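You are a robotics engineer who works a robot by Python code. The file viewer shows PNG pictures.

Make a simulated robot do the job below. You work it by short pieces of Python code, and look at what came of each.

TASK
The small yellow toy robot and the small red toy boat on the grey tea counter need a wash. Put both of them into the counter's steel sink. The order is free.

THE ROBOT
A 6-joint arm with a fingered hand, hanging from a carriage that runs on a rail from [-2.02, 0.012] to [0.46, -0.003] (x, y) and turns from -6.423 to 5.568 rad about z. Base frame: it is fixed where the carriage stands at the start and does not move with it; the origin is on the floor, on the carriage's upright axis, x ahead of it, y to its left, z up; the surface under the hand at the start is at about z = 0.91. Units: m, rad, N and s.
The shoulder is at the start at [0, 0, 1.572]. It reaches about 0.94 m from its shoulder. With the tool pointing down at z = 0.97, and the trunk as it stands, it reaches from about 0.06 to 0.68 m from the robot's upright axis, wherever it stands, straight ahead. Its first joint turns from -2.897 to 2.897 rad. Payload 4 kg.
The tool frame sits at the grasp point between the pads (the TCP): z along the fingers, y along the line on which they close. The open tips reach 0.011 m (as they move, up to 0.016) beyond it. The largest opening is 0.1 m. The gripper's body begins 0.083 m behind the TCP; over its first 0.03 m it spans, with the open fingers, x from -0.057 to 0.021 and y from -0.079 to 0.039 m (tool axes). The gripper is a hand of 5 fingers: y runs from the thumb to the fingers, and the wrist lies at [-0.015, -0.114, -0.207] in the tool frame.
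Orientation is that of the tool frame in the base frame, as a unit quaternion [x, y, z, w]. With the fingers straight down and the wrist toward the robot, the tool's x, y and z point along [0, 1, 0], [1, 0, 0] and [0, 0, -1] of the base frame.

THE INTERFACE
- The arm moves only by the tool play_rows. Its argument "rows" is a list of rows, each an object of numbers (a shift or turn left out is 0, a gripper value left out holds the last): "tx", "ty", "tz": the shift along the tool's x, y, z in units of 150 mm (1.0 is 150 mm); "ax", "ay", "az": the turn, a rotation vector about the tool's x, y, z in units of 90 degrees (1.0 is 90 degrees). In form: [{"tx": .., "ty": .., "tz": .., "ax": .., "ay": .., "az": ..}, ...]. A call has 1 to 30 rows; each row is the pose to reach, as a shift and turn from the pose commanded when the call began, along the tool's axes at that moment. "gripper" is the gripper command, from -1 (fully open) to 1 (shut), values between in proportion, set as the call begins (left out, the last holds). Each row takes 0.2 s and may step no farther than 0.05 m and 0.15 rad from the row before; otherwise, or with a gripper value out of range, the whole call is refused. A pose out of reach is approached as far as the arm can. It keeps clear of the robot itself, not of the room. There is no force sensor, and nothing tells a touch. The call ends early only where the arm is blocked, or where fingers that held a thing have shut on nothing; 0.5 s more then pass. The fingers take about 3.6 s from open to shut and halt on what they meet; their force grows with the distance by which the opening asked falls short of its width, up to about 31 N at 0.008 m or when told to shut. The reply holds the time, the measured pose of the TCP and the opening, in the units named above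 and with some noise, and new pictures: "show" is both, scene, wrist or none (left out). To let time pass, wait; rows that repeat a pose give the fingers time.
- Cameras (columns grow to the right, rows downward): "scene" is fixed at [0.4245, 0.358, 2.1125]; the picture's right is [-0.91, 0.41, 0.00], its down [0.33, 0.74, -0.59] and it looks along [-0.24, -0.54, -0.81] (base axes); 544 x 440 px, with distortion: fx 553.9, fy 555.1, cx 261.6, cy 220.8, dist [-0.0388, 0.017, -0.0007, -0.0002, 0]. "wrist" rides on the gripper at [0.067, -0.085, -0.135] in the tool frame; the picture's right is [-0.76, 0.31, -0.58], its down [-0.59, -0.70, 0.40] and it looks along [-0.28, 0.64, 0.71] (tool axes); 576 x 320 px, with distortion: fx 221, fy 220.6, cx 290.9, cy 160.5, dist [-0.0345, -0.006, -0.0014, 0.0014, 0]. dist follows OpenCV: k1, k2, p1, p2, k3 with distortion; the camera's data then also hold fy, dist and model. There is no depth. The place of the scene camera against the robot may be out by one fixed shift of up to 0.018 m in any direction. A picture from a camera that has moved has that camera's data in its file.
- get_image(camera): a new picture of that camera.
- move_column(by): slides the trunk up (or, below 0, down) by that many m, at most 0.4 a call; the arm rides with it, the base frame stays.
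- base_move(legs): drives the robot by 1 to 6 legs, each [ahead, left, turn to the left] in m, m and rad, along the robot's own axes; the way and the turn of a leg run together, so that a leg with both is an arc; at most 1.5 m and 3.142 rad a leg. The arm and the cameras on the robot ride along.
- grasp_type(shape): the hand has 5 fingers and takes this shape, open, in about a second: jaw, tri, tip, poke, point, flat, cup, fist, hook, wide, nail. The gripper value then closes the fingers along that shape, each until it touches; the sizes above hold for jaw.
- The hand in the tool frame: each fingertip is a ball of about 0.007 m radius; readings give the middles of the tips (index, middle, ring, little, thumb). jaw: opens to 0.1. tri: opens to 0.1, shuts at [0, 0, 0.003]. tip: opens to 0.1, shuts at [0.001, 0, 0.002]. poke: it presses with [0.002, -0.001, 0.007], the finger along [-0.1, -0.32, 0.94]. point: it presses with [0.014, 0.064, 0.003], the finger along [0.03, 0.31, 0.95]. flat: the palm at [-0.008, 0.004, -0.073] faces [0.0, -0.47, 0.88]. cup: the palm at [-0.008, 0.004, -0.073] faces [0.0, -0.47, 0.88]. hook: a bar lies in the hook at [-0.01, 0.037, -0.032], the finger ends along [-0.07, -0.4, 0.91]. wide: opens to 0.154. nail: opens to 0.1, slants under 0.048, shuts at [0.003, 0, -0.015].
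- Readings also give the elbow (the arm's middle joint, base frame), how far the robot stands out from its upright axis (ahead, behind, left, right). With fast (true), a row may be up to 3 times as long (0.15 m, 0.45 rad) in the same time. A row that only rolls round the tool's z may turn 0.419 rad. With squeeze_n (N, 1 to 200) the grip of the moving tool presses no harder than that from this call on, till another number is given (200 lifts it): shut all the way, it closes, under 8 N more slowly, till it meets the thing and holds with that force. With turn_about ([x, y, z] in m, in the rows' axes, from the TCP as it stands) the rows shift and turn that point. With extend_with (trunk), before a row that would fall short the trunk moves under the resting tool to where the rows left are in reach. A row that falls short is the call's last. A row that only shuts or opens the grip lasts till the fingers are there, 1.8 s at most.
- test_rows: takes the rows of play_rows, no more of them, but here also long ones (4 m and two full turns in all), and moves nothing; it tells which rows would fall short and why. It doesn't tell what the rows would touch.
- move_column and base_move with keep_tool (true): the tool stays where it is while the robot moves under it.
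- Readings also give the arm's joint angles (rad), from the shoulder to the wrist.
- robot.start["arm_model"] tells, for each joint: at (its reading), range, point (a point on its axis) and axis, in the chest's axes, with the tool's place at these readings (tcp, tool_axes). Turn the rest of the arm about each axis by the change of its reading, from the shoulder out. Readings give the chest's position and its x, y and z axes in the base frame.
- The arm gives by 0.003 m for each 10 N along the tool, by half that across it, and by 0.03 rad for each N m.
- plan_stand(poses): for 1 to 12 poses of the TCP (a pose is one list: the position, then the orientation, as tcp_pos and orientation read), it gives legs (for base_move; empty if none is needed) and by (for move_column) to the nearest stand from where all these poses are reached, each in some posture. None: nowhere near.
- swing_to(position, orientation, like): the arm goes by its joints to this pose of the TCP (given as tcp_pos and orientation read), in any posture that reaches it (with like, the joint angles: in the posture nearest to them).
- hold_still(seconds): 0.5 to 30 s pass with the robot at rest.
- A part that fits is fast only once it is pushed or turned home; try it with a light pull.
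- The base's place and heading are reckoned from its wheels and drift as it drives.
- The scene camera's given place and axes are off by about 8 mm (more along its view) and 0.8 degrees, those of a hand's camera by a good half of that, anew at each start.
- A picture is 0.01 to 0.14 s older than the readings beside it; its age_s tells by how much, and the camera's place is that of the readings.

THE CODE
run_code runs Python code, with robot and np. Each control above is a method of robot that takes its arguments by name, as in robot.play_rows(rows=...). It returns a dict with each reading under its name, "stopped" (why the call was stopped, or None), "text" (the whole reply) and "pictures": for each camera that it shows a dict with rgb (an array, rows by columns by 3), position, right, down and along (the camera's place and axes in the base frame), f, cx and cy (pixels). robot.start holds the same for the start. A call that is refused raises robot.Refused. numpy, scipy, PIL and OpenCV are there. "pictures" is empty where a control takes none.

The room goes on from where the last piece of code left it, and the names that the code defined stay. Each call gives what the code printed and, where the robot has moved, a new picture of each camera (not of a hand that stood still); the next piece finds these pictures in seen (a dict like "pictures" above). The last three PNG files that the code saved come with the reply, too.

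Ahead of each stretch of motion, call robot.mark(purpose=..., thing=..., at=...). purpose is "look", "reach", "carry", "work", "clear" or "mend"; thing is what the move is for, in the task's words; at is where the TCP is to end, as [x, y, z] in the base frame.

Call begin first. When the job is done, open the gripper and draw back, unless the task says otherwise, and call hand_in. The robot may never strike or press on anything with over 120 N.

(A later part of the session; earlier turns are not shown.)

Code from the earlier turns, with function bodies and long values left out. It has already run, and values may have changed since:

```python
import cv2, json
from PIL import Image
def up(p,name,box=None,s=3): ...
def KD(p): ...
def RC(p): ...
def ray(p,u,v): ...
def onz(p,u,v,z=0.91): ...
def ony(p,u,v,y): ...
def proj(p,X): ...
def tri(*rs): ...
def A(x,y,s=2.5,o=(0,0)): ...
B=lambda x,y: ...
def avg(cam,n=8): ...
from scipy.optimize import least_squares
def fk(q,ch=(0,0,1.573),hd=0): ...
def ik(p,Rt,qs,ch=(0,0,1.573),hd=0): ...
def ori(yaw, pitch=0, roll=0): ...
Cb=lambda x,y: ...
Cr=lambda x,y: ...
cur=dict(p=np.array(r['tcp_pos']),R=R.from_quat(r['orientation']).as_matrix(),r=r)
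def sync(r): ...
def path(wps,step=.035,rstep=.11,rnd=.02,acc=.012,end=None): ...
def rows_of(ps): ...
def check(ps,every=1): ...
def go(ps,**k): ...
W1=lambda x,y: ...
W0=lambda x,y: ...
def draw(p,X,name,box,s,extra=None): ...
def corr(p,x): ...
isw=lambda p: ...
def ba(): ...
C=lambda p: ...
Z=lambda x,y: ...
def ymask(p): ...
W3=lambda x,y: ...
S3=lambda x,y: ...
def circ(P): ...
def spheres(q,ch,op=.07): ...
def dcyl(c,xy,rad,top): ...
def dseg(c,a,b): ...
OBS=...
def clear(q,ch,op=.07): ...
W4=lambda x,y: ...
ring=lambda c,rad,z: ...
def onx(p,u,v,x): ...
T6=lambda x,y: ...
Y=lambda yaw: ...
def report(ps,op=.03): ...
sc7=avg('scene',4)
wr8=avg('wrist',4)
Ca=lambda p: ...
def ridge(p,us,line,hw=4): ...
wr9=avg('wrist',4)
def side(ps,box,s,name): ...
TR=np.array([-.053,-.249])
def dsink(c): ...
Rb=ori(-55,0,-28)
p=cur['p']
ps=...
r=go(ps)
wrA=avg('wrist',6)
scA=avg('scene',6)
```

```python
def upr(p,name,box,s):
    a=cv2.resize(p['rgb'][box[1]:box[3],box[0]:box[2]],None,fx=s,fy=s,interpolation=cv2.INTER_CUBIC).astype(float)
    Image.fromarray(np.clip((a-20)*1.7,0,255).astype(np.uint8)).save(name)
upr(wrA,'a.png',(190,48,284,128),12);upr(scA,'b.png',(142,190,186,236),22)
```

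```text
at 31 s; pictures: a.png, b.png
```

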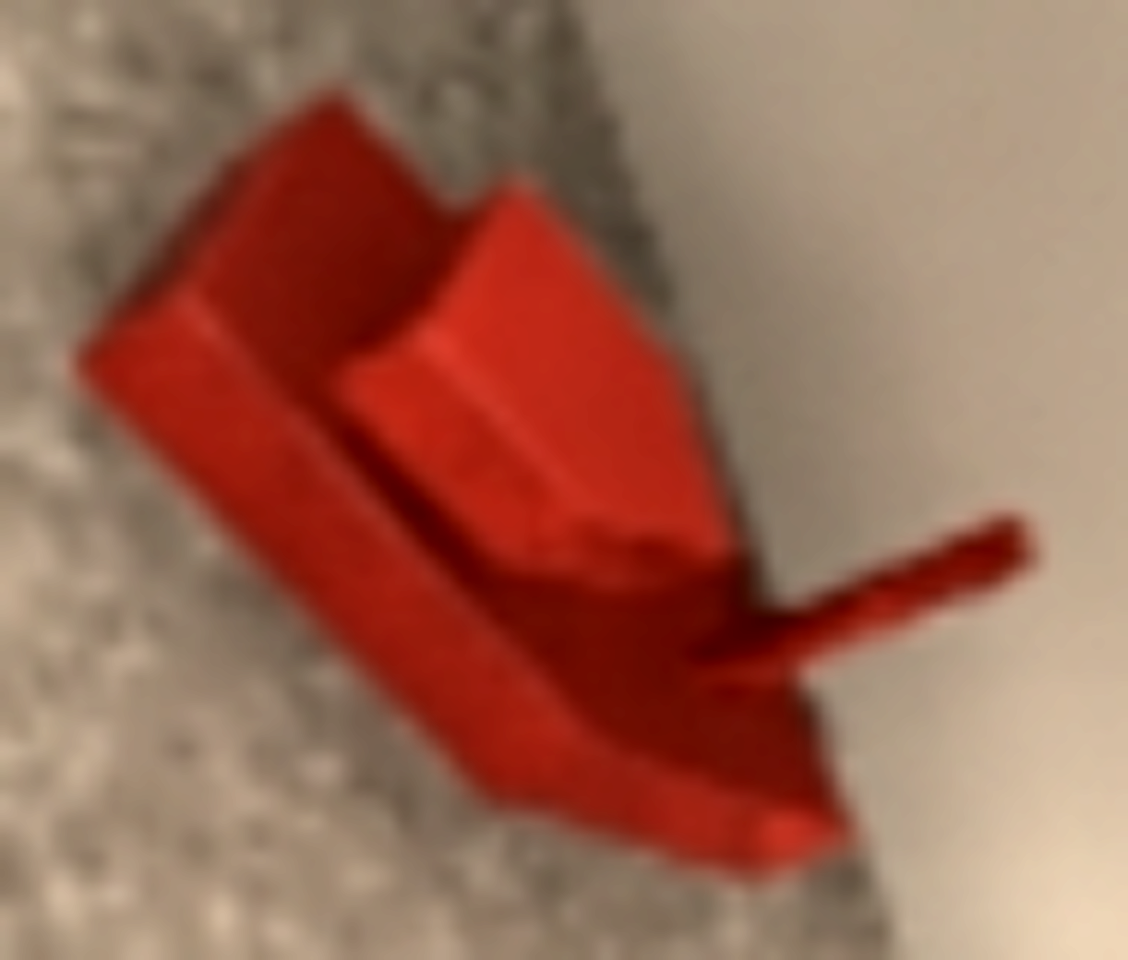

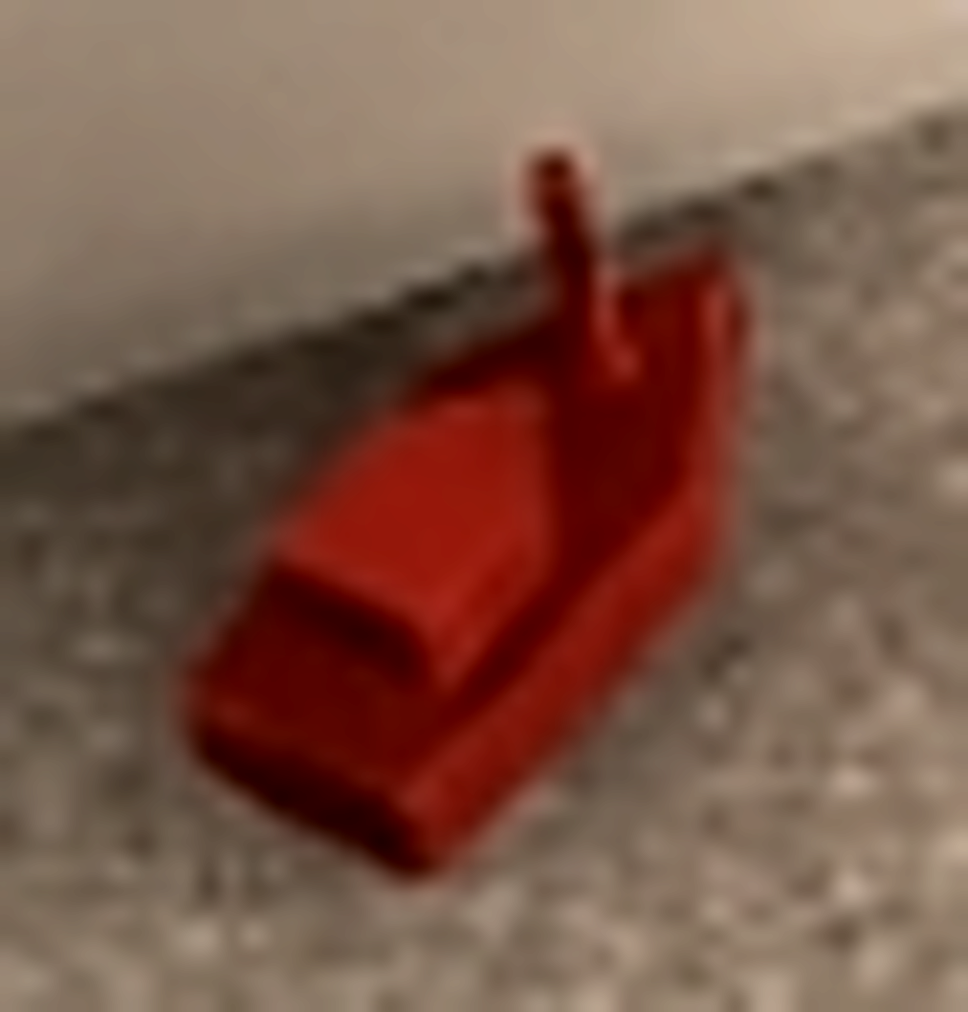

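```python
WA=lambda x,y:A(x,y,12,(190,48))
def boat(b,z0=.909):
    x,y,a,w,h,l1,L,c0,cw,h2,c1,c2,m,h3=b[:14]
    u=np.array([np.cos(a),np.sin(a),0]);n=np.array([u[1],-u[0],0]);o=np.array([x,y,z0])
    P=lambda l,s,z:o+l*u+s*n+[0,0,z]
    return dict(snb=P(0,w,0),snt=P(0,w,h),sft=P(0,-w,h),sfb=P(0,-w,0),hnb=P(l1,w,0),hnt=P(l1,w,h),hft=P(l1,-w,h),bb=P(L,0,0),bt=P(L,0,h),cnb=P(c0,cw,h),cnt=P(c0,cw,h2),cft=P(c0,-cw,h2),dnt=P(c1,cw,h2),dft=P(c1,-cw,h2),dnb=P(c1,cw,h),ct=P(c2,0,h2),mb=P(m,0,h),mt=P(m,0,h3))
ob=[(wrA,k,WA(*v)) for k,v in dict(snb=(72,365),snt=(182,295),sft=(338,85),hnb=(492,802),hnt=(585,745),bb=(755,880),bt=(850,835),cnb=(335,378),cnt=(422,335),cft=(518,175),dnt=(575,512),dft=(680,358),dnb=(490,562),ct=(735,552),mb=(700,675),mt=(1022,540)).items()]
ob+=[(scA,k,Cb(*v)) for k,v in dict(snb=(425,885),snt=(395,800),sft=(178,690),sfb=(205,772),hnb=(718,565),hnt=(695,480),bt=(725,240),cnt=(412,620),cft=(270,548),cnb=(437,690),ct=(545,375),mt=(552,162)).items()]
def fitboat(F,z0=.909):
    def f(b):
        Bp=boat(b,z0);return np.concatenate([proj(F(p),Bp[k])[0]-uv+(0 if isw(p) else b[14:16]) for p,k,uv in ob])
    s=least_squares(f,[.325,-.53,np.radians(215),.016,.015,.055,.09,.015,.01,.03,.04,.05,.06,.065,0,0]);print(s.x,np.degrees(s.x[2]),np.abs(s.fun).max());return s.x
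for F in(lambda p:p,Ca,C):
    b=fitboat(F);print(' wall',[onz(F(wrA),*uv,.909) for uv in(WA(580,20),WA(893,930),A(700,430),A(560,15),A(750,570))])
```

```text
[ 0.334  -0.5351  3.7532  0.018   0.0166  0.0562  0.0888  0.0146  0.012   0.0309  0.0364  0.0521  0.0628  0.0608  1.0789 -0.4779] 215.0450439656565 1.309264924533295
 wall [array([ 0.3616, -0.6088,  0.909 ]), array([ 0.2505, -0.6092,  0.909 ]), array([ 0.1754, -0.6085,  0.909 ]), array([ 0.4213, -0.61  ,  0.909 ]), array([ 0.0743, -0.6099,  0.909 ])]
[ 0.3305 -0.5287  3.7435  0.0177  0.0166  0.0556  0.0874  0.0145  0.0118  0.0308  0.036   0.0515  0.0621  0.0604  2.0786 -0.9777] 214.48395151324254 1.3389016246302674
 wall [array([ 0.3574, -0.6011,  0.909 ]), array([ 0.2476, -0.6004,  0.909 ]), array([ 0.1736, -0.5989,  0.909 ]), array([ 0.4165, -0.6028,  0.909 ]), array([ 0.0746, -0.5992,  0.909 ])]
[ 0.3316 -0.5311  3.7309  0.0177  0.0167  0.0557  0.0874  0.0146  0.0119  0.0309  0.0362  0.0517  0.0624  0.0604  1.7926  0.9341] 213.7668679005344 1.332641506476108
 wall [array([ 0.3585, -0.6046,  0.909 ]), array([ 0.2479, -0.6019,  0.909 ]), array([ 0.1741, -0.599 ,  0.909 ]), array([ 0.4185, -0.6075,  0.909 ]), array([ 0.0758, -0.5976,  0.909 ])]
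at 31 s; pictures: none, as the robot has not moved
```

```python
b=fitboat(Ca)
def grasp_of(b,z0=.909):
    u=np.array([np.cos(b[2]),np.sin(b[2]),0]);M=ori(np.degrees(b[2])-270,0,-23)
    return np.array([b[0],b[1],z0+.0105])+.0175*u-M@[0,0,.0035],M
GB,Rb=grasp_of(b);print(GB,Rb.T@(boat(b)['mt']-GB))
robot.mark(purpose='reach',thing='red toy boat',at=GB.tolist())
Bp=boat(b);OBS['mast']=lambda c:dseg(c,Bp['mb'],Bp['mt'])-.003
ps=path([(GB-.085*Rb[:,2]+[-.01,.005,0],Rb),(GB-.04*Rb[:,2],Rb)],step=.035,acc=.01,rnd=.015,end=.006)
report(ps,.055)
r=go(ps)
wrB=avg('wrist',5)
draw(Ca(wrB),np.array(list(Bp.values())),'a.png',(215,165,335,275),9)
```

```text
[ 0.3305 -0.5287  3.7435  0.0177  0.0166  0.0556  0.0874  0.0145  0.0118  0.0308  0.036   0.0515  0.0621  0.0604  2.0786 -0.9777] 214.48395151324254 1.3389016246302674
[ 0.3172 -0.5378  0.9227] [-0.0606 -0.     -0.025 ]
[ 0.192 -0.473  1.014] [ 1.23 -0.01  0.    1.83  0.49 -1.06 -0.76] 0.0 [((0.084, 'mid'), 'wall'), ((0.088, 'idx'), 'mast')] [ 0.13 -0.03  1.17]
[ 0.205 -0.477  1.013] [ 1.2   0.    0.    1.81  0.51 -1.06 -0.76] 0.0 [((0.077, 'idx'), 'mast'), ((0.08, 'mid'), 'wall')] [ 0.13 -0.04  1.17]
[ 0.226 -0.483  1.011] [ 1.15  0.03  0.    1.77  0.54 -1.04 -0.77] 0.0 [((0.061, 'idx'), 'mast'), ((0.074, 'mid'), 'wall')] [ 0.14 -0.05  1.17]
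[ 0.255 -0.491  1.008] [ 1.09  0.08  0.    1.71  0.56 -1.02 -0.77] 0.0 [((0.046, 'idx'), 'mast'), ((0.066, 'mid'), 'wall')] [ 0.15 -0.06  1.17]
[ 0.286 -0.5    1.005] [ 1.04  0.13  0.    1.64  0.58 -1.   -0.76] 0.0 [((0.039, 'mid'), 'mast'), ((0.058, 'mid'), 'wall')] [ 0.16 -0.07  1.18]
[ 0.313 -0.508  1.002] [ 1.    0.18  0.    1.57  0.57 -0.98 -0.75] 0.0 [((0.044, 'cam'), 'handle'), ((0.049, 'mid'), 'mast')] [ 0.17 -0.09  1.18]
[ 0.329 -0.515  0.995] [ 0.99  0.21  0.    1.5   0.54 -0.95 -0.72] 0.0 [((0.034, 'cam'), 'handle'), ((0.043, 'mid'), 'wall')] [ 0.18 -0.09  1.19]
[ 0.332 -0.521  0.982] [ 0.99  0.22  0.    1.44  0.5  -0.9  -0.68] 0.0 [((0.034, 'cam'), 'handle'), ((0.037, 'mid'), 'wall')] [ 0.18 -0.1   1.19]
[ 0.331 -0.525  0.97 ] [ 1.01  0.23  0.    1.39  0.46 -0.87 -0.65] 0.0 [((0.033, 'mid'), 'wall'), ((0.037, 'cam'), 'handle')] [ 0.18 -0.1   1.19]
[ 0.33  -0.528  0.962] [ 1.01  0.24  0.    1.36  0.44 -0.85 -0.63] 0.0 [((0.03, 'mid'), 'wall'), ((0.036, 'idx'), 'sink')] [ 0.18 -0.11  1.19]
[ 0.33  -0.529  0.96 ] [ 1.02  0.24  0.    1.34  0.44 -0.84 -0.62] 0.0 [((0.029, 'mid'), 'wall'), ((0.034, 'idx'), 'sink')] [ 0.18 -0.11  1.19]
{'stopped': None, 't': 33.3, 'tcp_pos': [0.3305, -0.5275, 0.9593], 'orientation': [0.936, 0.29, -0.19, 0.058], 'grip_width': 0.0546, 'joint angles': [1.016, 0.237, 0.0, 1.349, 0.442, -0.841, -0.623], 'chest position': [0.1149, -0.0005, 1.5412], 'fingertips': [[0.0092, 0.0346, 0.0035], [-0.0092, 0.0349, 0.0036], [-0.024, -0.017, -0.0416], [-0.0336, -0.0155, -0.0486], [0.0003, -0.0345, 0.0037]]}
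at 33 s; pictures: scene, wrist, a.png
```

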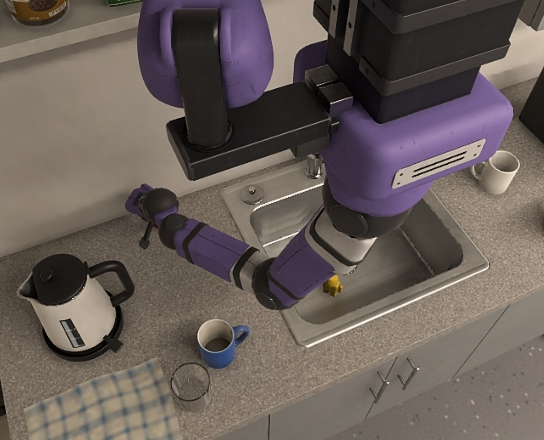

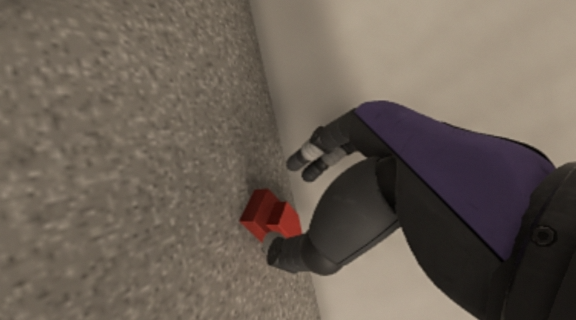

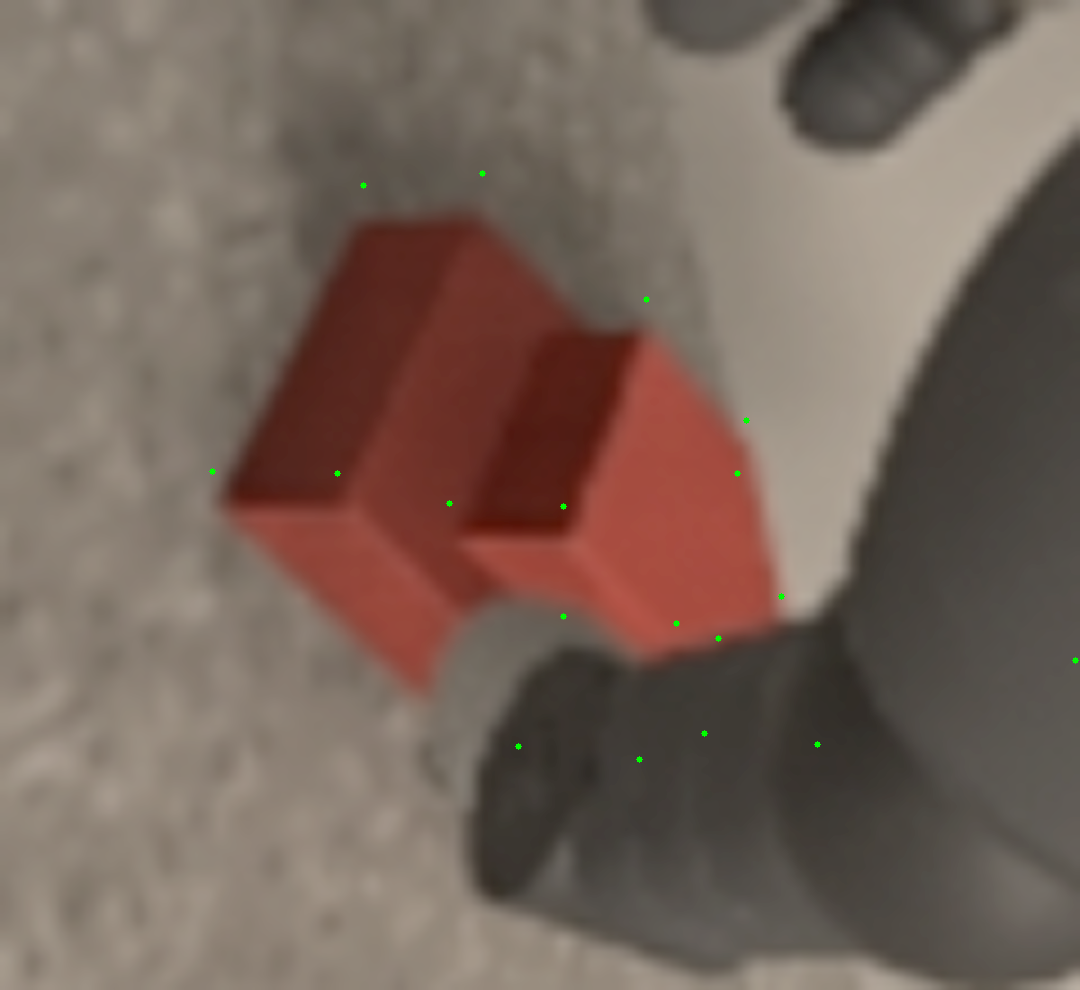

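```python
WB=lambda x,y:A(x,y,9,(215,165))
obB=[(wrB,k,WB(*v)) for k,v in dict(snb=(218,505),snt=(350,508),sfb=(360,222),sft=(478,210),cnb=(455,538),cnt=(570,540),cft=(646,328),dft=(745,442)).items()]
for nm,F in(('raw',lambda p:p),('Ca',Ca),('C',C)):
    def f(x):
        Bq=boat(x,x[16]);return np.concatenate([proj(F(p),Bq[k])[0]-uv+(0 if isw(p) else x[14:16]) for p,k,uv in ob+obB])
    s=least_squares(f,np.r_[b,.909]);print(nm,s.x,np.degrees(s.x[2]),np.abs(s.fun).max(),grasp_of(s.x,s.x[16])[0])
    for z in(.909,.912):
        s=least_squares(lambda x:np.concatenate([proj(F(p),boat(np.r_[x,b[3:]],z)[k])[0]-uv for p,k,uv in obB]),b[:3]);print('   B only',z,s.x,grasp_of(s.x,z)[0],'wall',onz(F(wrB),250,5,z),onz(F(wrB),318,315,z))
```

```text
raw [ 0.3316 -0.5292  3.7669  0.0169  0.0167  0.055   0.087   0.0141  0.0116  0.0305  0.0354  0.0511  0.0614  0.0599  0.0854 -0.7952  0.9139] 215.82720772616318 1.544850940003954 [ 0.3185 -0.5387  0.9276]
   B only 0.909 [ 0.3298 -0.5338  3.7723] [ 0.3168 -0.5433  0.9227] wall [ 0.5393 -0.6079  0.909 ] [ 0.1541 -0.6043  0.909 ]
   B only 0.912 [ 0.3311 -0.5306  3.7675] [ 0.318  -0.5401  0.9257] wall [ 0.536  -0.6036  0.912 ] [ 0.1586 -0.6001  0.912 ]
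Ca [ 0.3285 -0.5244  3.7553  0.0168  0.0168  0.0545  0.086   0.014   0.0115  0.0305  0.035   0.0506  0.061   0.0597  1.333  -1.1684  0.9128] 215.16105600013668 1.6274873931949685 [ 0.3153 -0.5337  0.9265]
   B only 0.909 [ 0.3271 -0.5279  3.7684] [ 0.3141 -0.5373  0.9227] wall [ 0.5334 -0.6018  0.909 ] [ 0.155 -0.595  0.909]
   B only 0.912 [ 0.3284 -0.5248  3.7637] [ 0.3153 -0.5342  0.9257] wall [ 0.5302 -0.5976  0.912 ] [ 0.1594 -0.5909  0.912 ]
C [ 0.3293 -0.525   3.7589  0.0166  0.0169  0.0548  0.0865  0.0142  0.0114  0.0305  0.0355  0.0513  0.0617  0.06    0.8153  0.4654  0.9128] 215.36793517250442 1.832252915118488 [ 0.3161 -0.5344  0.9265]
   B only 0.909 [ 0.3281 -0.5278  3.7555] [ 0.3149 -0.5371  0.9227] wall [ 0.5355 -0.6059  0.909 ] [ 0.158  -0.5916  0.909 ]
   B only 0.912 [ 0.3294 -0.5248  3.7508] [ 0.3161 -0.534   0.9257] wall [ 0.5323 -0.6016  0.912 ] [ 0.1623 -0.5876  0.912 ]
at 33 s; pictures: none, as the robot has not moved
```

```python
GB=np.array([.315,-.5352,.9238]);Rb=ori(-54.5,0,-23)
r=go(path([(GB,Rb)],step=.015,acc=.008,end=.003))
wrC=avg('wrist',4)
tp=cur['p']+np.array(r['fingertips'])@cur['R'].T
Bp=boat(np.r_[.328,-.5258,3.765,b[3:]],.911)
draw(Ca(wrC),np.r_[np.array(list(Bp.values())),tp],'a.png',(230,140,350,260),9)
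```

```text
{'stopped': None, 't': 34.9, 'tcp_pos': [0.3149, -0.5355, 0.9251], 'orientation': [0.932, 0.302, -0.19, 0.06], 'grip_width': 0.0546, 'joint angles': [1.082, 0.241, 0.0, 1.236, 0.312, -0.738, -0.572], 'chest position': [0.1149, -0.0006, 1.5412], 'fingertips': [[0.0092, 0.0346, 0.0035], [-0.0092, 0.0349, 0.0036], [-0.024, -0.017, -0.0416], [-0.0336, -0.0155, -0.0486], [0.0003, -0.0345, 0.0037]]}
at 35 s; pictures: scene, wrist, a.png
```

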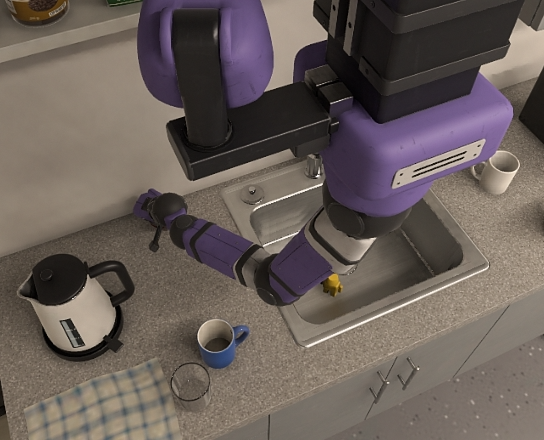

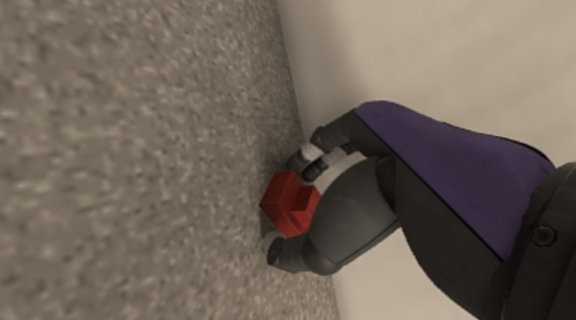

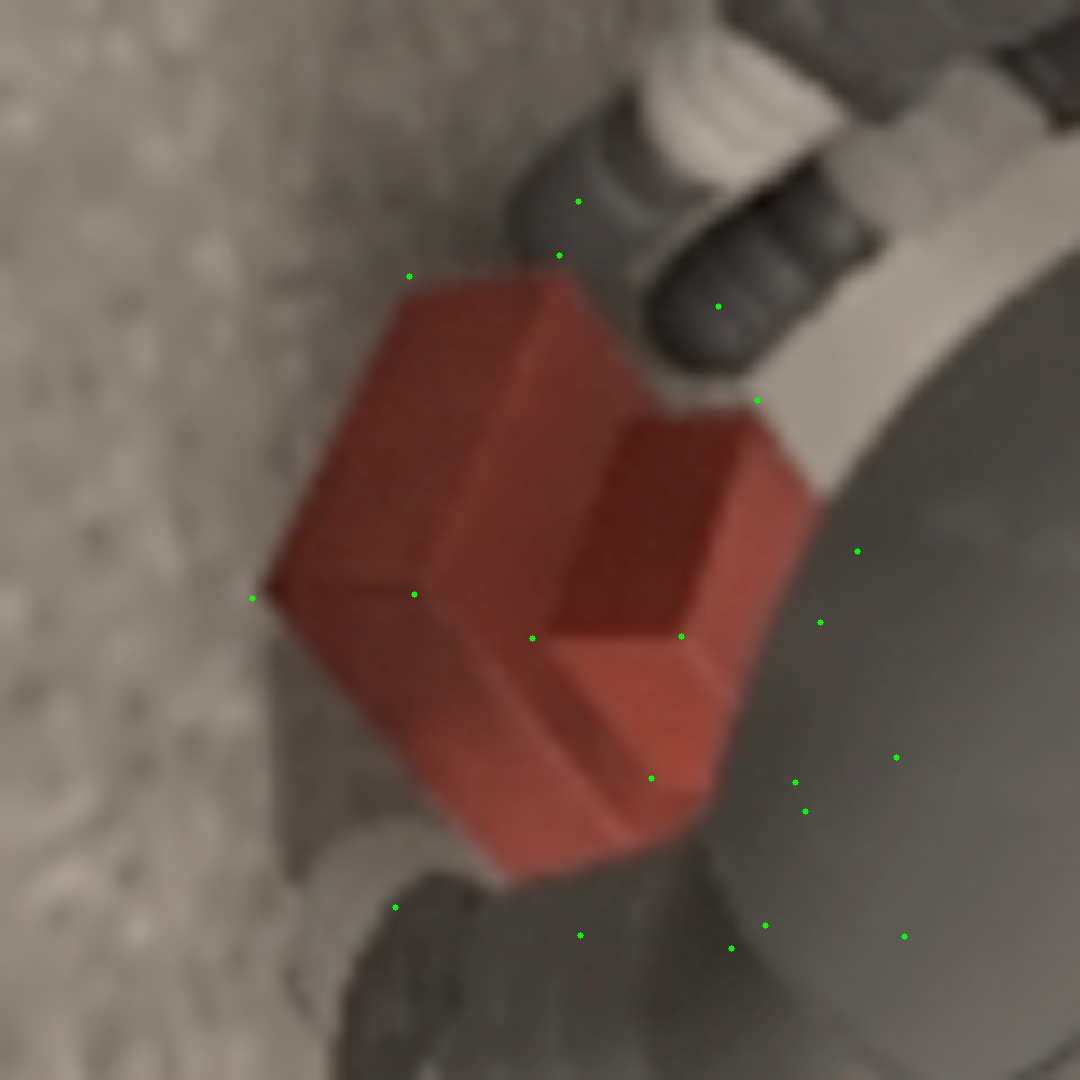

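```python
r=go([(cur['p']+[0,0,-.0018*t],cur['R']) for t in(.5,.8,.9,.95,1)],gripper=1,squeeze_n=15)
wrD=avg('wrist',4)
side([wrC,wrD],(230,130,360,280),5,'a.png')
```

```text
{'stopped': None, 't': 38.1, 'tcp_pos': [0.3142, -0.5362, 0.9248], 'orientation': [0.932, 0.301, -0.19, 0.061], 'grip_width': 0.0228, 'joint angles': [1.08, 0.244, 0.0, 1.23, 0.314, -0.735, -0.572], 'chest position': [0.1149, -0.0008, 1.5412], 'fingertips': [[0.0088, 0.0114, 0.0028], [-0.008, 0.0127, 0.0042], [-0.0228, -0.0202, -0.0534], [-0.0325, -0.0179, -0.0609], [0.0004, -0.0329, 0.0033]]}
at 38 s; pictures: scene, wrist, a.png
```

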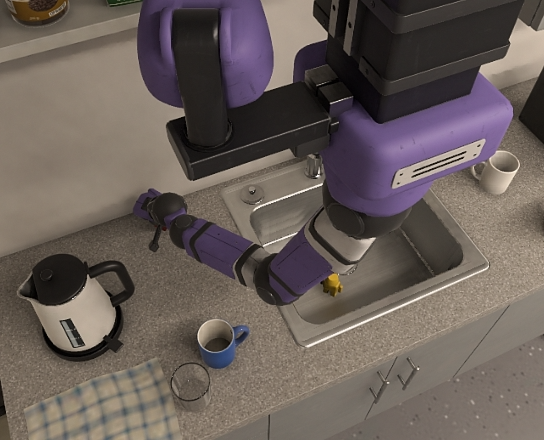

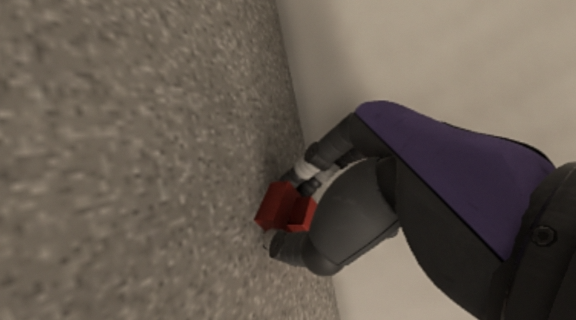

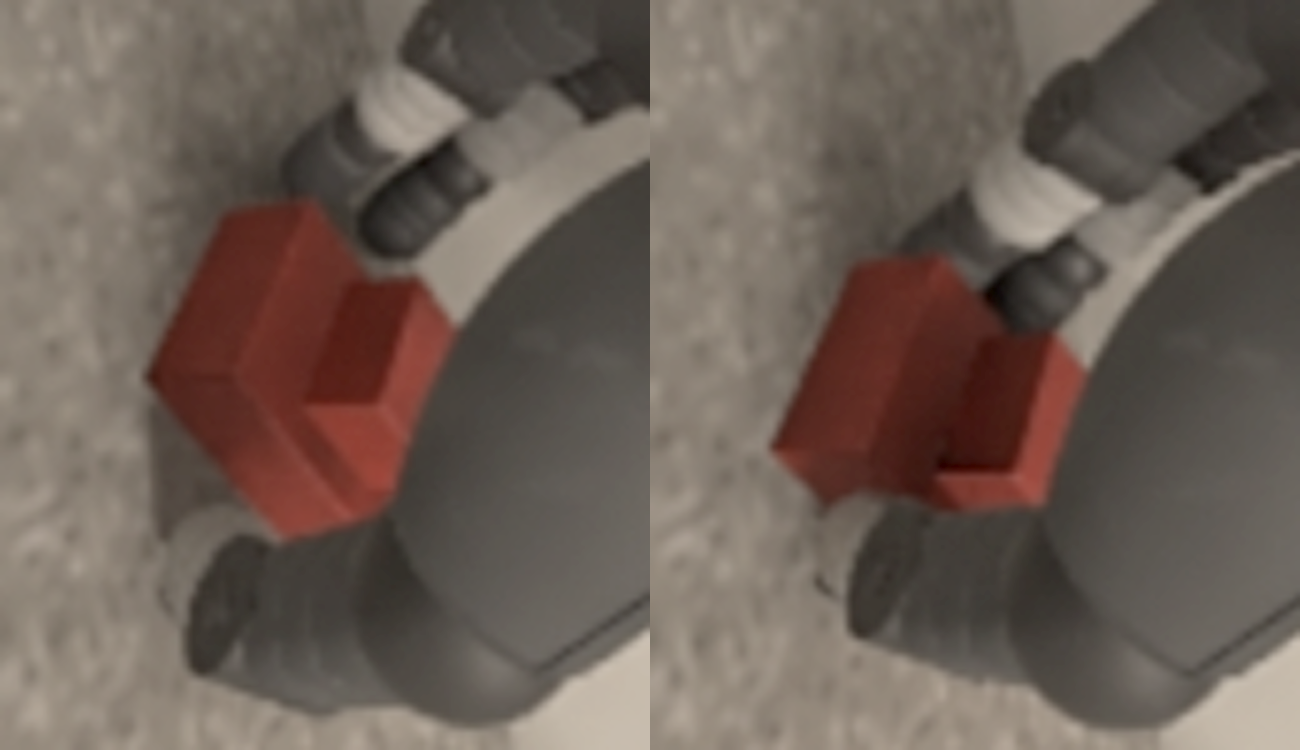

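```python
PB=np.array([-.055,-.395,.755])
robot.mark(purpose='carry',thing='red toy boat',at=PB.tolist())
zg=cur['p'][2]
r=go(path([(cur['p']+[0,.002,.02],cur['R']),(cur['p']+[-.008,.018,.05],cur['R'])],step=.015,acc=.003,rnd=.006,end=.008))
wrE=avg('wrist',4)
side([wrD,wrE],(230,130,360,280),5,'a.png')
```

```text
{'stopped': None, 't': 40.2, 'tcp_pos': [0.3066, -0.5189, 0.9728], 'orientation': [0.932, 0.301, -0.19, 0.061], 'grip_width': 0.0231, 'joint angles': [1.065, 0.175, 0.0, 1.475, 0.394, -0.901, -0.66], 'chest position': [0.1149, -0.0005, 1.5412], 'fingertips': [[0.0075, 0.0119, 0.003], [-0.0081, 0.0117, 0.005], [-0.0231, -0.0208, -0.0549], [-0.0314, -0.0167, -0.0619], [0.0004, -0.0329, 0.0033]]}
at 40 s; pictures: scene, wrist, a.png
```

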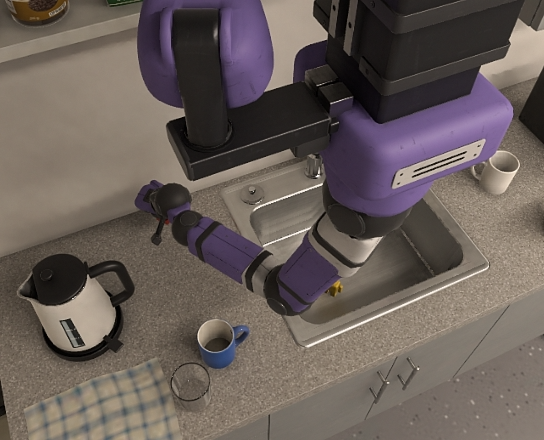

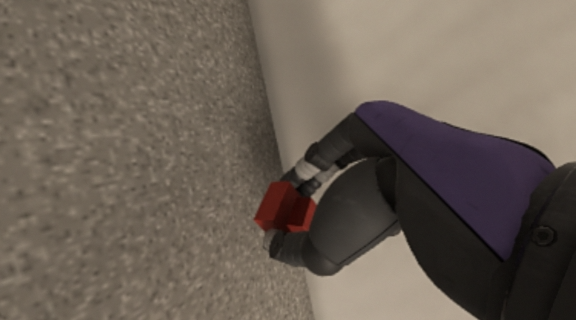

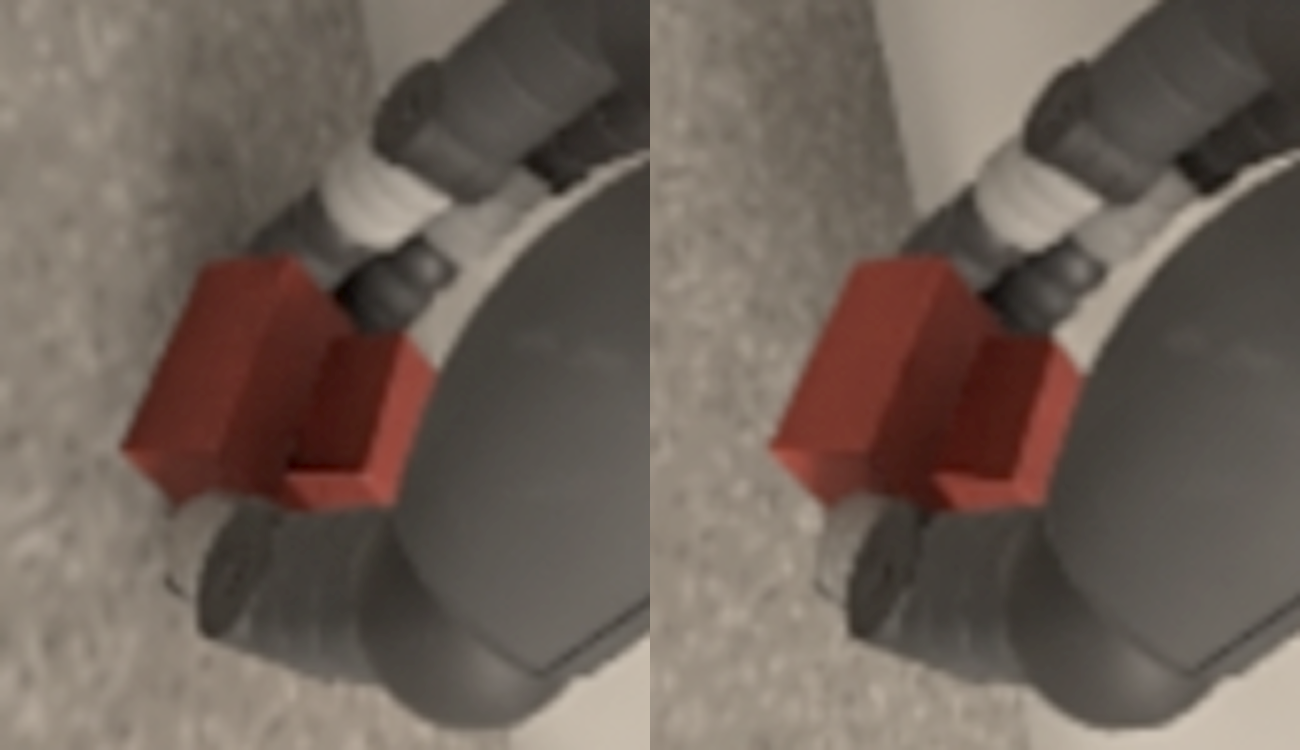

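```python
OBS.pop('mast',None)
PB=np.array([-.058,-.402,.7572]);Rp=ori(-68,0,-23)
robot.mark(purpose='carry',thing='red toy boat',at=PB.tolist())
ps=path([([.2,-.45,.985],ori(-62,0,-23)),([-.0,-.405,.975],ori(-76,0,-23)),([-.058,-.402,.88],ori(-72,0,-23)),(PB,Rp)],step=.038,acc=.009,rnd=.022,end=.003)
report(ps,.055);print(len(ps),robot.test_rows(rows=rows_of(ps))['text'])
print(onz(Ca(seen['scene']),333,280,.825))
```

```text
[ 0.302 -0.516  0.973] [ 1.07  0.16  0.    1.49  0.4  -0.9  -0.66] 0.0 [((0.042, 'mid'), 'wall'), ((0.047, 'idx'), 'sink')] [ 0.16 -0.09  1.18]
[ 0.291 -0.509  0.975] [ 1.08  0.13  0.    1.53  0.41 -0.91 -0.67] 0.0 [((0.049, 'idx'), 'sink'), ((0.049, 'mid'), 'wall')] [ 0.16 -0.08  1.18]
[ 0.273 -0.497  0.977] [ 1.1   0.09  0.    1.59  0.42 -0.93 -0.68] 0.0 [((0.051, 'idx'), 'sink'), ((0.061, 'mid'), 'wall')] [ 0.15 -0.06  1.17]
[ 0.248 -0.481  0.98 ] [ 1.12  0.03  0.    1.67  0.44 -0.95 -0.7 ] 0.0 [((0.054, 'idx'), 'sink'), ((0.077, 'mid'), 'wall')] [ 0.14 -0.04  1.17]
[ 0.217 -0.462  0.983] [ 1.16 -0.04  0.    1.76  0.45 -0.96 -0.71] 0.0 [((0.057, 'idx'), 'sink'), ((0.095, 'mid'), 'wall')] [ 0.12 -0.02  1.17]
[ 0.184 -0.448  0.984] [ 1.23 -0.1   0.    1.83  0.42 -0.97 -0.71] 0.0 [((0.058, 'idx'), 'sink'), ((0.109, 'mid'), 'wall')] [ 0.11 -0.    1.17]
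[ 0.149 -0.439  0.982] [ 1.33 -0.14  0.    1.86  0.35 -0.97 -0.69] 0.0 [((0.057, 'idx'), 'sink'), ((0.112, 'cam'), 'mug')] [0.11 0.01 1.17]
[ 0.114 -0.431  0.981] [ 1.44 -0.18  0.    1.89  0.27 -0.96 -0.67] 0.0 [((0.055, 'idx'), 'sink'), ((0.119, 'cam'), 'mug')] [0.11 0.03 1.17]
[ 0.078 -0.423  0.979] [ 1.57 -0.2   0.    1.9   0.17 -0.95 -0.65] 0.0 [((0.053, 'idx'), 'sink'), ((0.13, 'cam'), 'mug')] [0.11 0.04 1.17]
[ 0.043 -0.415  0.977] [ 1.7  -0.21  0.    1.91  0.06 -0.95 -0.63] 0.0 [((0.056, 'idx'), 'sink'), ((0.142, 'mid'), 'wall')] [0.12 0.04 1.17]
[ 0.01  -0.408  0.971] [ 1.82 -0.21  0.    1.89 -0.03 -0.93 -0.61] 0.0 [((0.053, 'idx'), 'sink'), ((0.121, 'cuff'), 'tap')] [0.13 0.04 1.17]
[-0.014 -0.404  0.95 ] [ 1.94 -0.2   0.    1.81 -0.16 -0.87 -0.6 ] 0.0 [((0.039, 'idx'), 'sink'), ((0.098, 'cuff'), 'tap')] [0.13 0.03 1.17]
[-0.031 -0.403  0.923] [ 2.03 -0.17  0.    1.71 -0.25 -0.79 -0.63] 0.0 [((0.025, 'mid'), 'sink'), ((0.086, 'cuff'), 'tap')] [0.13 0.02 1.17]
[-0.046 -0.403  0.898] [ 2.1  -0.14  0.    1.6  -0.31 -0.72 -0.67] 0.0 [((0.024, 'mid'), 'sink'), ((0.083, 'cuff'), 'tap')] [0.12 0.01 1.17]
[-0.055 -0.402  0.873] [ 2.13 -0.11  0.    1.49 -0.34 -0.65 -0.71] 0.0 [((0.024, 'mid'), 'sink'), ((0.082, 'w6'), 'tap')] [0.12 0.   1.17]
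[-0.058 -0.402  0.85 ] [ 2.15 -0.09  0.    1.39 -0.35 -0.58 -0.75] 0.0 [((0.024, 'mid'), 'sink'), ((0.088, 'w6'), 'tap')] [ 0.11 -0.01  1.17]
[-0.058 -0.402  0.829] [ 2.16 -0.06  0.    1.29 -0.34 -0.51 -0.78] 0.0 [((0.024, 'mid'), 'sink'), ((0.085, 'th'), 'toy')] [ 0.11 -0.01  1.17]
[-0.058 -0.402  0.81 ] [ 2.16 -0.03  0.    1.19 -0.34 -0.45 -0.81] 0.0 [((0.024, 'mid'), 'sink'), ((0.075, 'thk'), 'toy')] [ 0.1  -0.02  1.17]
[-0.058 -0.402  0.795] [ 2.16 -0.    0.    1.1  -0.34 -0.4  -0.84] 0.0 [((0.024, 'mid'), 'sink'), ((0.068, 'thk'), 'toy')] [ 0.09 -0.03  1.17]
[-0.058 -0.402  0.782] [ 2.17  0.03  0.    1.02 -0.34 -0.35 -0.86] 0.0 [((0.024, 'mid'), 'sink'), ((0.061, 'cam'), 'toy')] [ 0.09 -0.04  1.17]
[-0.058 -0.402  0.771] [ 2.17  0.05  0.    0.95 -0.34 -0.31 -0.88] 0.0 [((0.024, 'mid'), 'sink'), ((0.054, 'cam'), 'toy')] [ 0.08 -0.05  1.17]
[-0.058 -0.402  0.764] [ 2.17  0.07  0.    0.9  -0.35 -0.27 -0.9 ] 0.0 [((0.024, 'mid'), 'sink'), ((0.048, 'cam'), 'toy')] [ 0.08 -0.05  1.17]
[-0.058 -0.402  0.759] [ 2.17  0.09  0.    0.86 -0.35 -0.25 -0.91] 0.0 [((0.024, 'mid'), 'sink'), ((0.045, 'cam'), 'toy')] [ 0.08 -0.06  1.17]
[-0.058 -0.402  0.757] [ 2.17  0.09  0.    0.85 -0.35 -0.24 -0.91] 0.0 [((0.024, 'mid'), 'sink'), ((0.044, 'cam'), 'toy')] [ 0.07 -0.06  1.18]
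24 every row is in reach
fingertips at the last pose, as now bent (base frame): [[-0.048, -0.41, 0.751], [-0.062, -0.415, 0.756], [-0.065, -0.382, 0.817], [-0.069, -0.387, 0.827], [-0.071, -0.37, 0.754]]
[-0.0574 -0.2346  0.825 ]
at 40 s; pictures: scene, wrist
```

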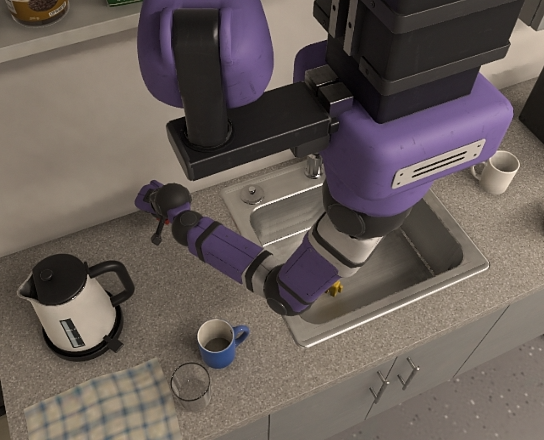

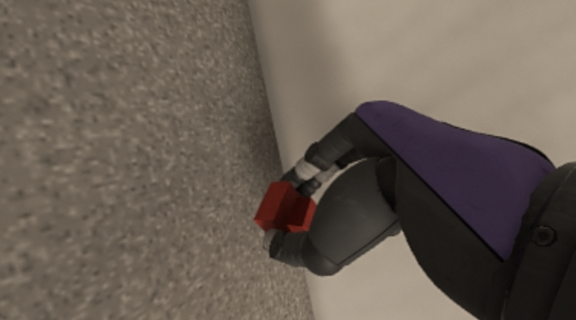

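```python
r=go(ps)
wrF=avg('wrist',4)
side([wrE,wrF],(210,130,360,290),4.5,'a.png')
```

```text
{'stopped': None, 't': 45.5, 'tcp_pos': [-0.058, -0.4012, 0.7575], 'orientation': [0.962, 0.185, -0.197, 0.04], 'grip_width': 0.0257, 'joint angles': [2.175, 0.086, 0.0, 0.855, -0.347, -0.243, -0.913], 'chest position': [0.1149, -0.0006, 1.5412], 'fingertips': [[0.0091, 0.0127, 0.0037], [-0.0099, 0.0124, 0.0049], [-0.0231, -0.0208, -0.0549], [-0.0314, -0.0167, -0.0619], [0.0014, -0.0324, 0.0027]]}
at 45 s; pictures: scene, wrist, a.png
```

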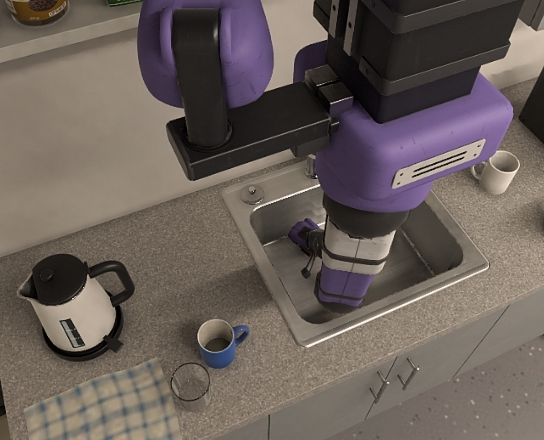

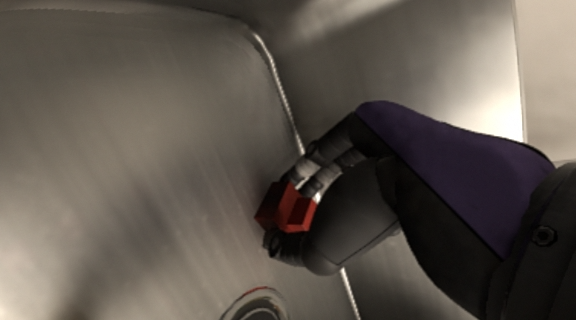

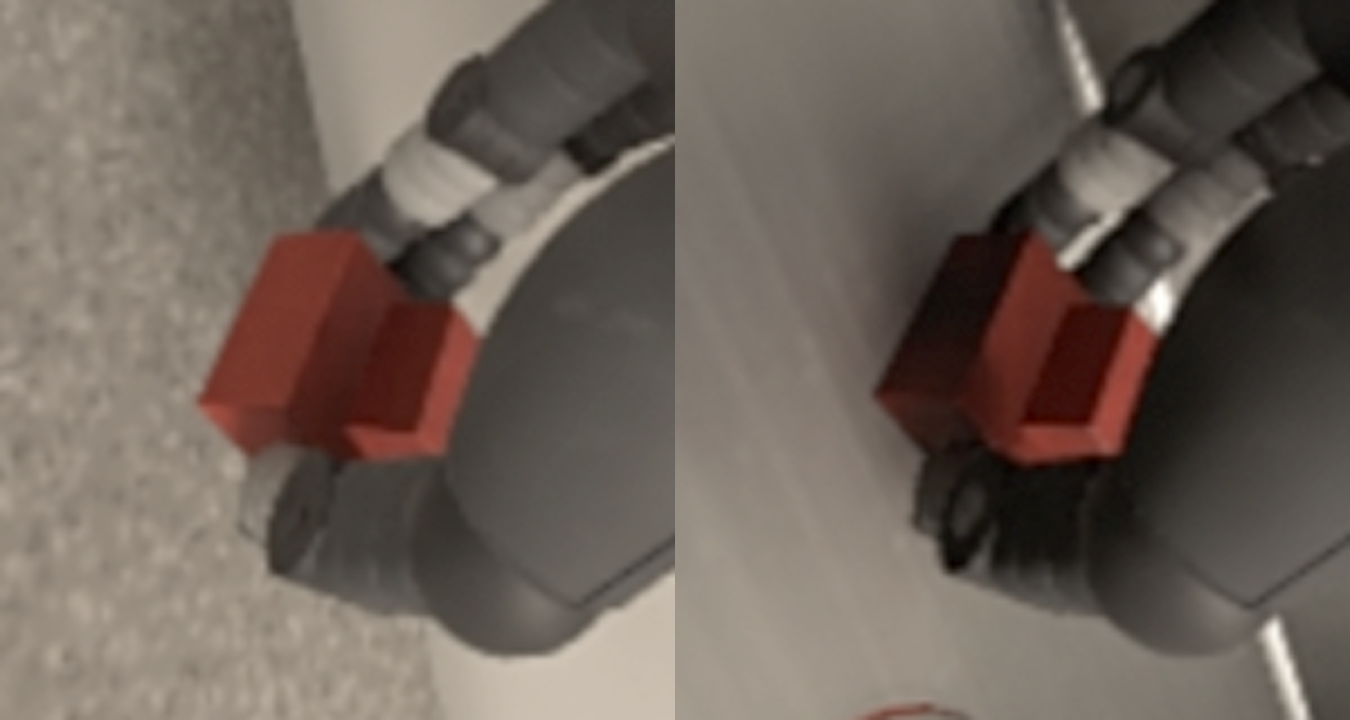

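```python
END=[.06,-.39,1.03]
robot.mark(purpose='clear',thing='red toy boat',at=END)
r=robot.play_rows(rows=[{}],gripper=-0.3);sync(r)
p=cur['p']
ps=path([(p+[0,.003,.15],cur['R']),(END,ori(-85,0,-8))],step=.036,acc=.008,rnd=.022)
report(ps,.065)
if r['grip_width']>.055: r=go(ps)
scZ=avg('scene',4);wrZ=avg('wrist',4)
up(scZ,'a.png',s=2.5);up(wrZ,'b.png',s=2.5)
```

```text
{'stopped': None, 't': 47.0, 'tcp_pos': [-0.0578, -0.4011, 0.7575], 'orientation': [0.963, 0.185, -0.195, 0.039], 'grip_width': 0.0675, 'joint angles': [2.175, 0.084, 0.0, 0.857, -0.347, -0.244, -0.913], 'chest position': [0.1149, -0.0006, 1.5412], 'fingertips': [[0.0098, 0.0403, 0.0044], [-0.0091, 0.0399, 0.004], [-0.0225, -0.0165, -0.0422], [-0.0326, -0.0163, -0.0502], [-0.0002, -0.0412, 0.0028]]}
[-0.058 -0.401  0.762] [ 2.17  0.08  0.    0.88 -0.35 -0.26 -0.9 ] 0.0 [((0.021, 'mid'), 'sink'), ((0.047, 'cam'), 'toy')] [ 0.08 -0.05  1.17]
[-0.058 -0.401  0.773] [ 2.18  0.05  0.    0.97 -0.36 -0.31 -0.89] 0.0 [((0.021, 'mid'), 'sink'), ((0.054, 'cam'), 'toy')] [ 0.08 -0.05  1.17]
[-0.058 -0.4    0.792] [ 2.18  0.    0.    1.08 -0.37 -0.39 -0.86] 0.0 [((0.021, 'mid'), 'sink'), ((0.062, 'thk'), 'toy')] [ 0.09 -0.03  1.17]
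[-0.058 -0.4    0.817] [ 2.19 -0.04  0.    1.23 -0.39 -0.48 -0.82] 0.0 [((0.022, 'mid'), 'sink'), ((0.073, 'thk'), 'toy')] [ 0.1  -0.02  1.17]
[-0.058 -0.399  0.85 ] [ 2.2  -0.08  0.    1.38 -0.42 -0.58 -0.77] 0.0 [((0.023, 'mid'), 'sink'), ((0.085, 'w6'), 'tap')] [ 0.11 -0.01  1.17]
[-0.057 -0.399  0.883] [ 2.2  -0.11  0.    1.52 -0.46 -0.68 -0.72] 0.0 [((0.023, 'mid'), 'sink'), ((0.072, 'w6'), 'tap')] [0.12 0.   1.17]
[-0.048 -0.397  0.913] [ 2.19 -0.14  0.    1.65 -0.49 -0.77 -0.63] 0.0 [((0.024, 'mid'), 'sink'), ((0.068, 'cuff'), 'tap')] [0.12 0.01 1.17]
[-0.027 -0.396  0.939] [ 2.13 -0.17  0.    1.76 -0.47 -0.87 -0.5 ] 0.0 [((0.035, 'mid'), 'sink'), ((0.075, 'cuff'), 'tap')] [0.13 0.02 1.17]
[-0.004 -0.394  0.964] [ 2.06 -0.19  0.    1.87 -0.44 -0.96 -0.37] 0.0 [((0.053, 'idx'), 'sink'), ((0.091, 'cuff'), 'tap')] [0.13 0.03 1.17]
[ 0.019 -0.393  0.987] [ 1.98 -0.21  0.    1.96 -0.4  -1.05 -0.26] 0.0 [((0.073, 'idx'), 'sink'), ((0.109, 'palm2'), 'tap')] [0.13 0.04 1.17]
[ 0.036 -0.392  1.005] [ 1.93 -0.21  0.    2.02 -0.37 -1.12 -0.17] 0.0 [((0.089, 'idx'), 'sink'), ((0.122, 'palm2'), 'tap')] [0.13 0.04 1.17]
[ 0.049 -0.391  1.019] [ 1.88 -0.21  0.    2.07 -0.35 -1.18 -0.11] 0.0 [((0.098, 'idx'), 'sink'), ((0.132, 'palm2'), 'tap')] [0.13 0.04 1.17]
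[ 0.057 -0.39   1.027] [ 1.85 -0.21  0.    2.09 -0.33 -1.21 -0.08] 0.0 [((0.105, 'idx'), 'sink'), ((0.138, 'palm2'), 'tap')] [0.13 0.04 1.17]
[ 0.06 -0.39  1.03] [ 1.84 -0.21  0.    2.1  -0.32 -1.22 -0.06] 0.0 [((0.107, 'idx'), 'sink'), ((0.14, 'palm2'), 'tap')] [0.13 0.04 1.17]
{'stopped': None, 't': 50.1, 'tcp_pos': [0.0616, -0.3888, 1.0292], 'orientation': [0.996, 0.047, -0.073, 0.002], 'grip_width': 0.0675, 'joint angles': [1.833, -0.218, 0.0, 2.107, -0.297, -1.223, -0.089], 'chest position': [0.1149, -0.0005, 1.5412], 'fingertips': [[0.0098, 0.0403, 0.0044], [-0.0091, 0.0399, 0.004], [-0.0245, -0.0162, -0.0412], [-0.0338, -0.016, -0.0488], [-0.0002, -0.0412, 0.0028]]}
at 50 s; pictures: scene, wrist, a.png, b.png
```

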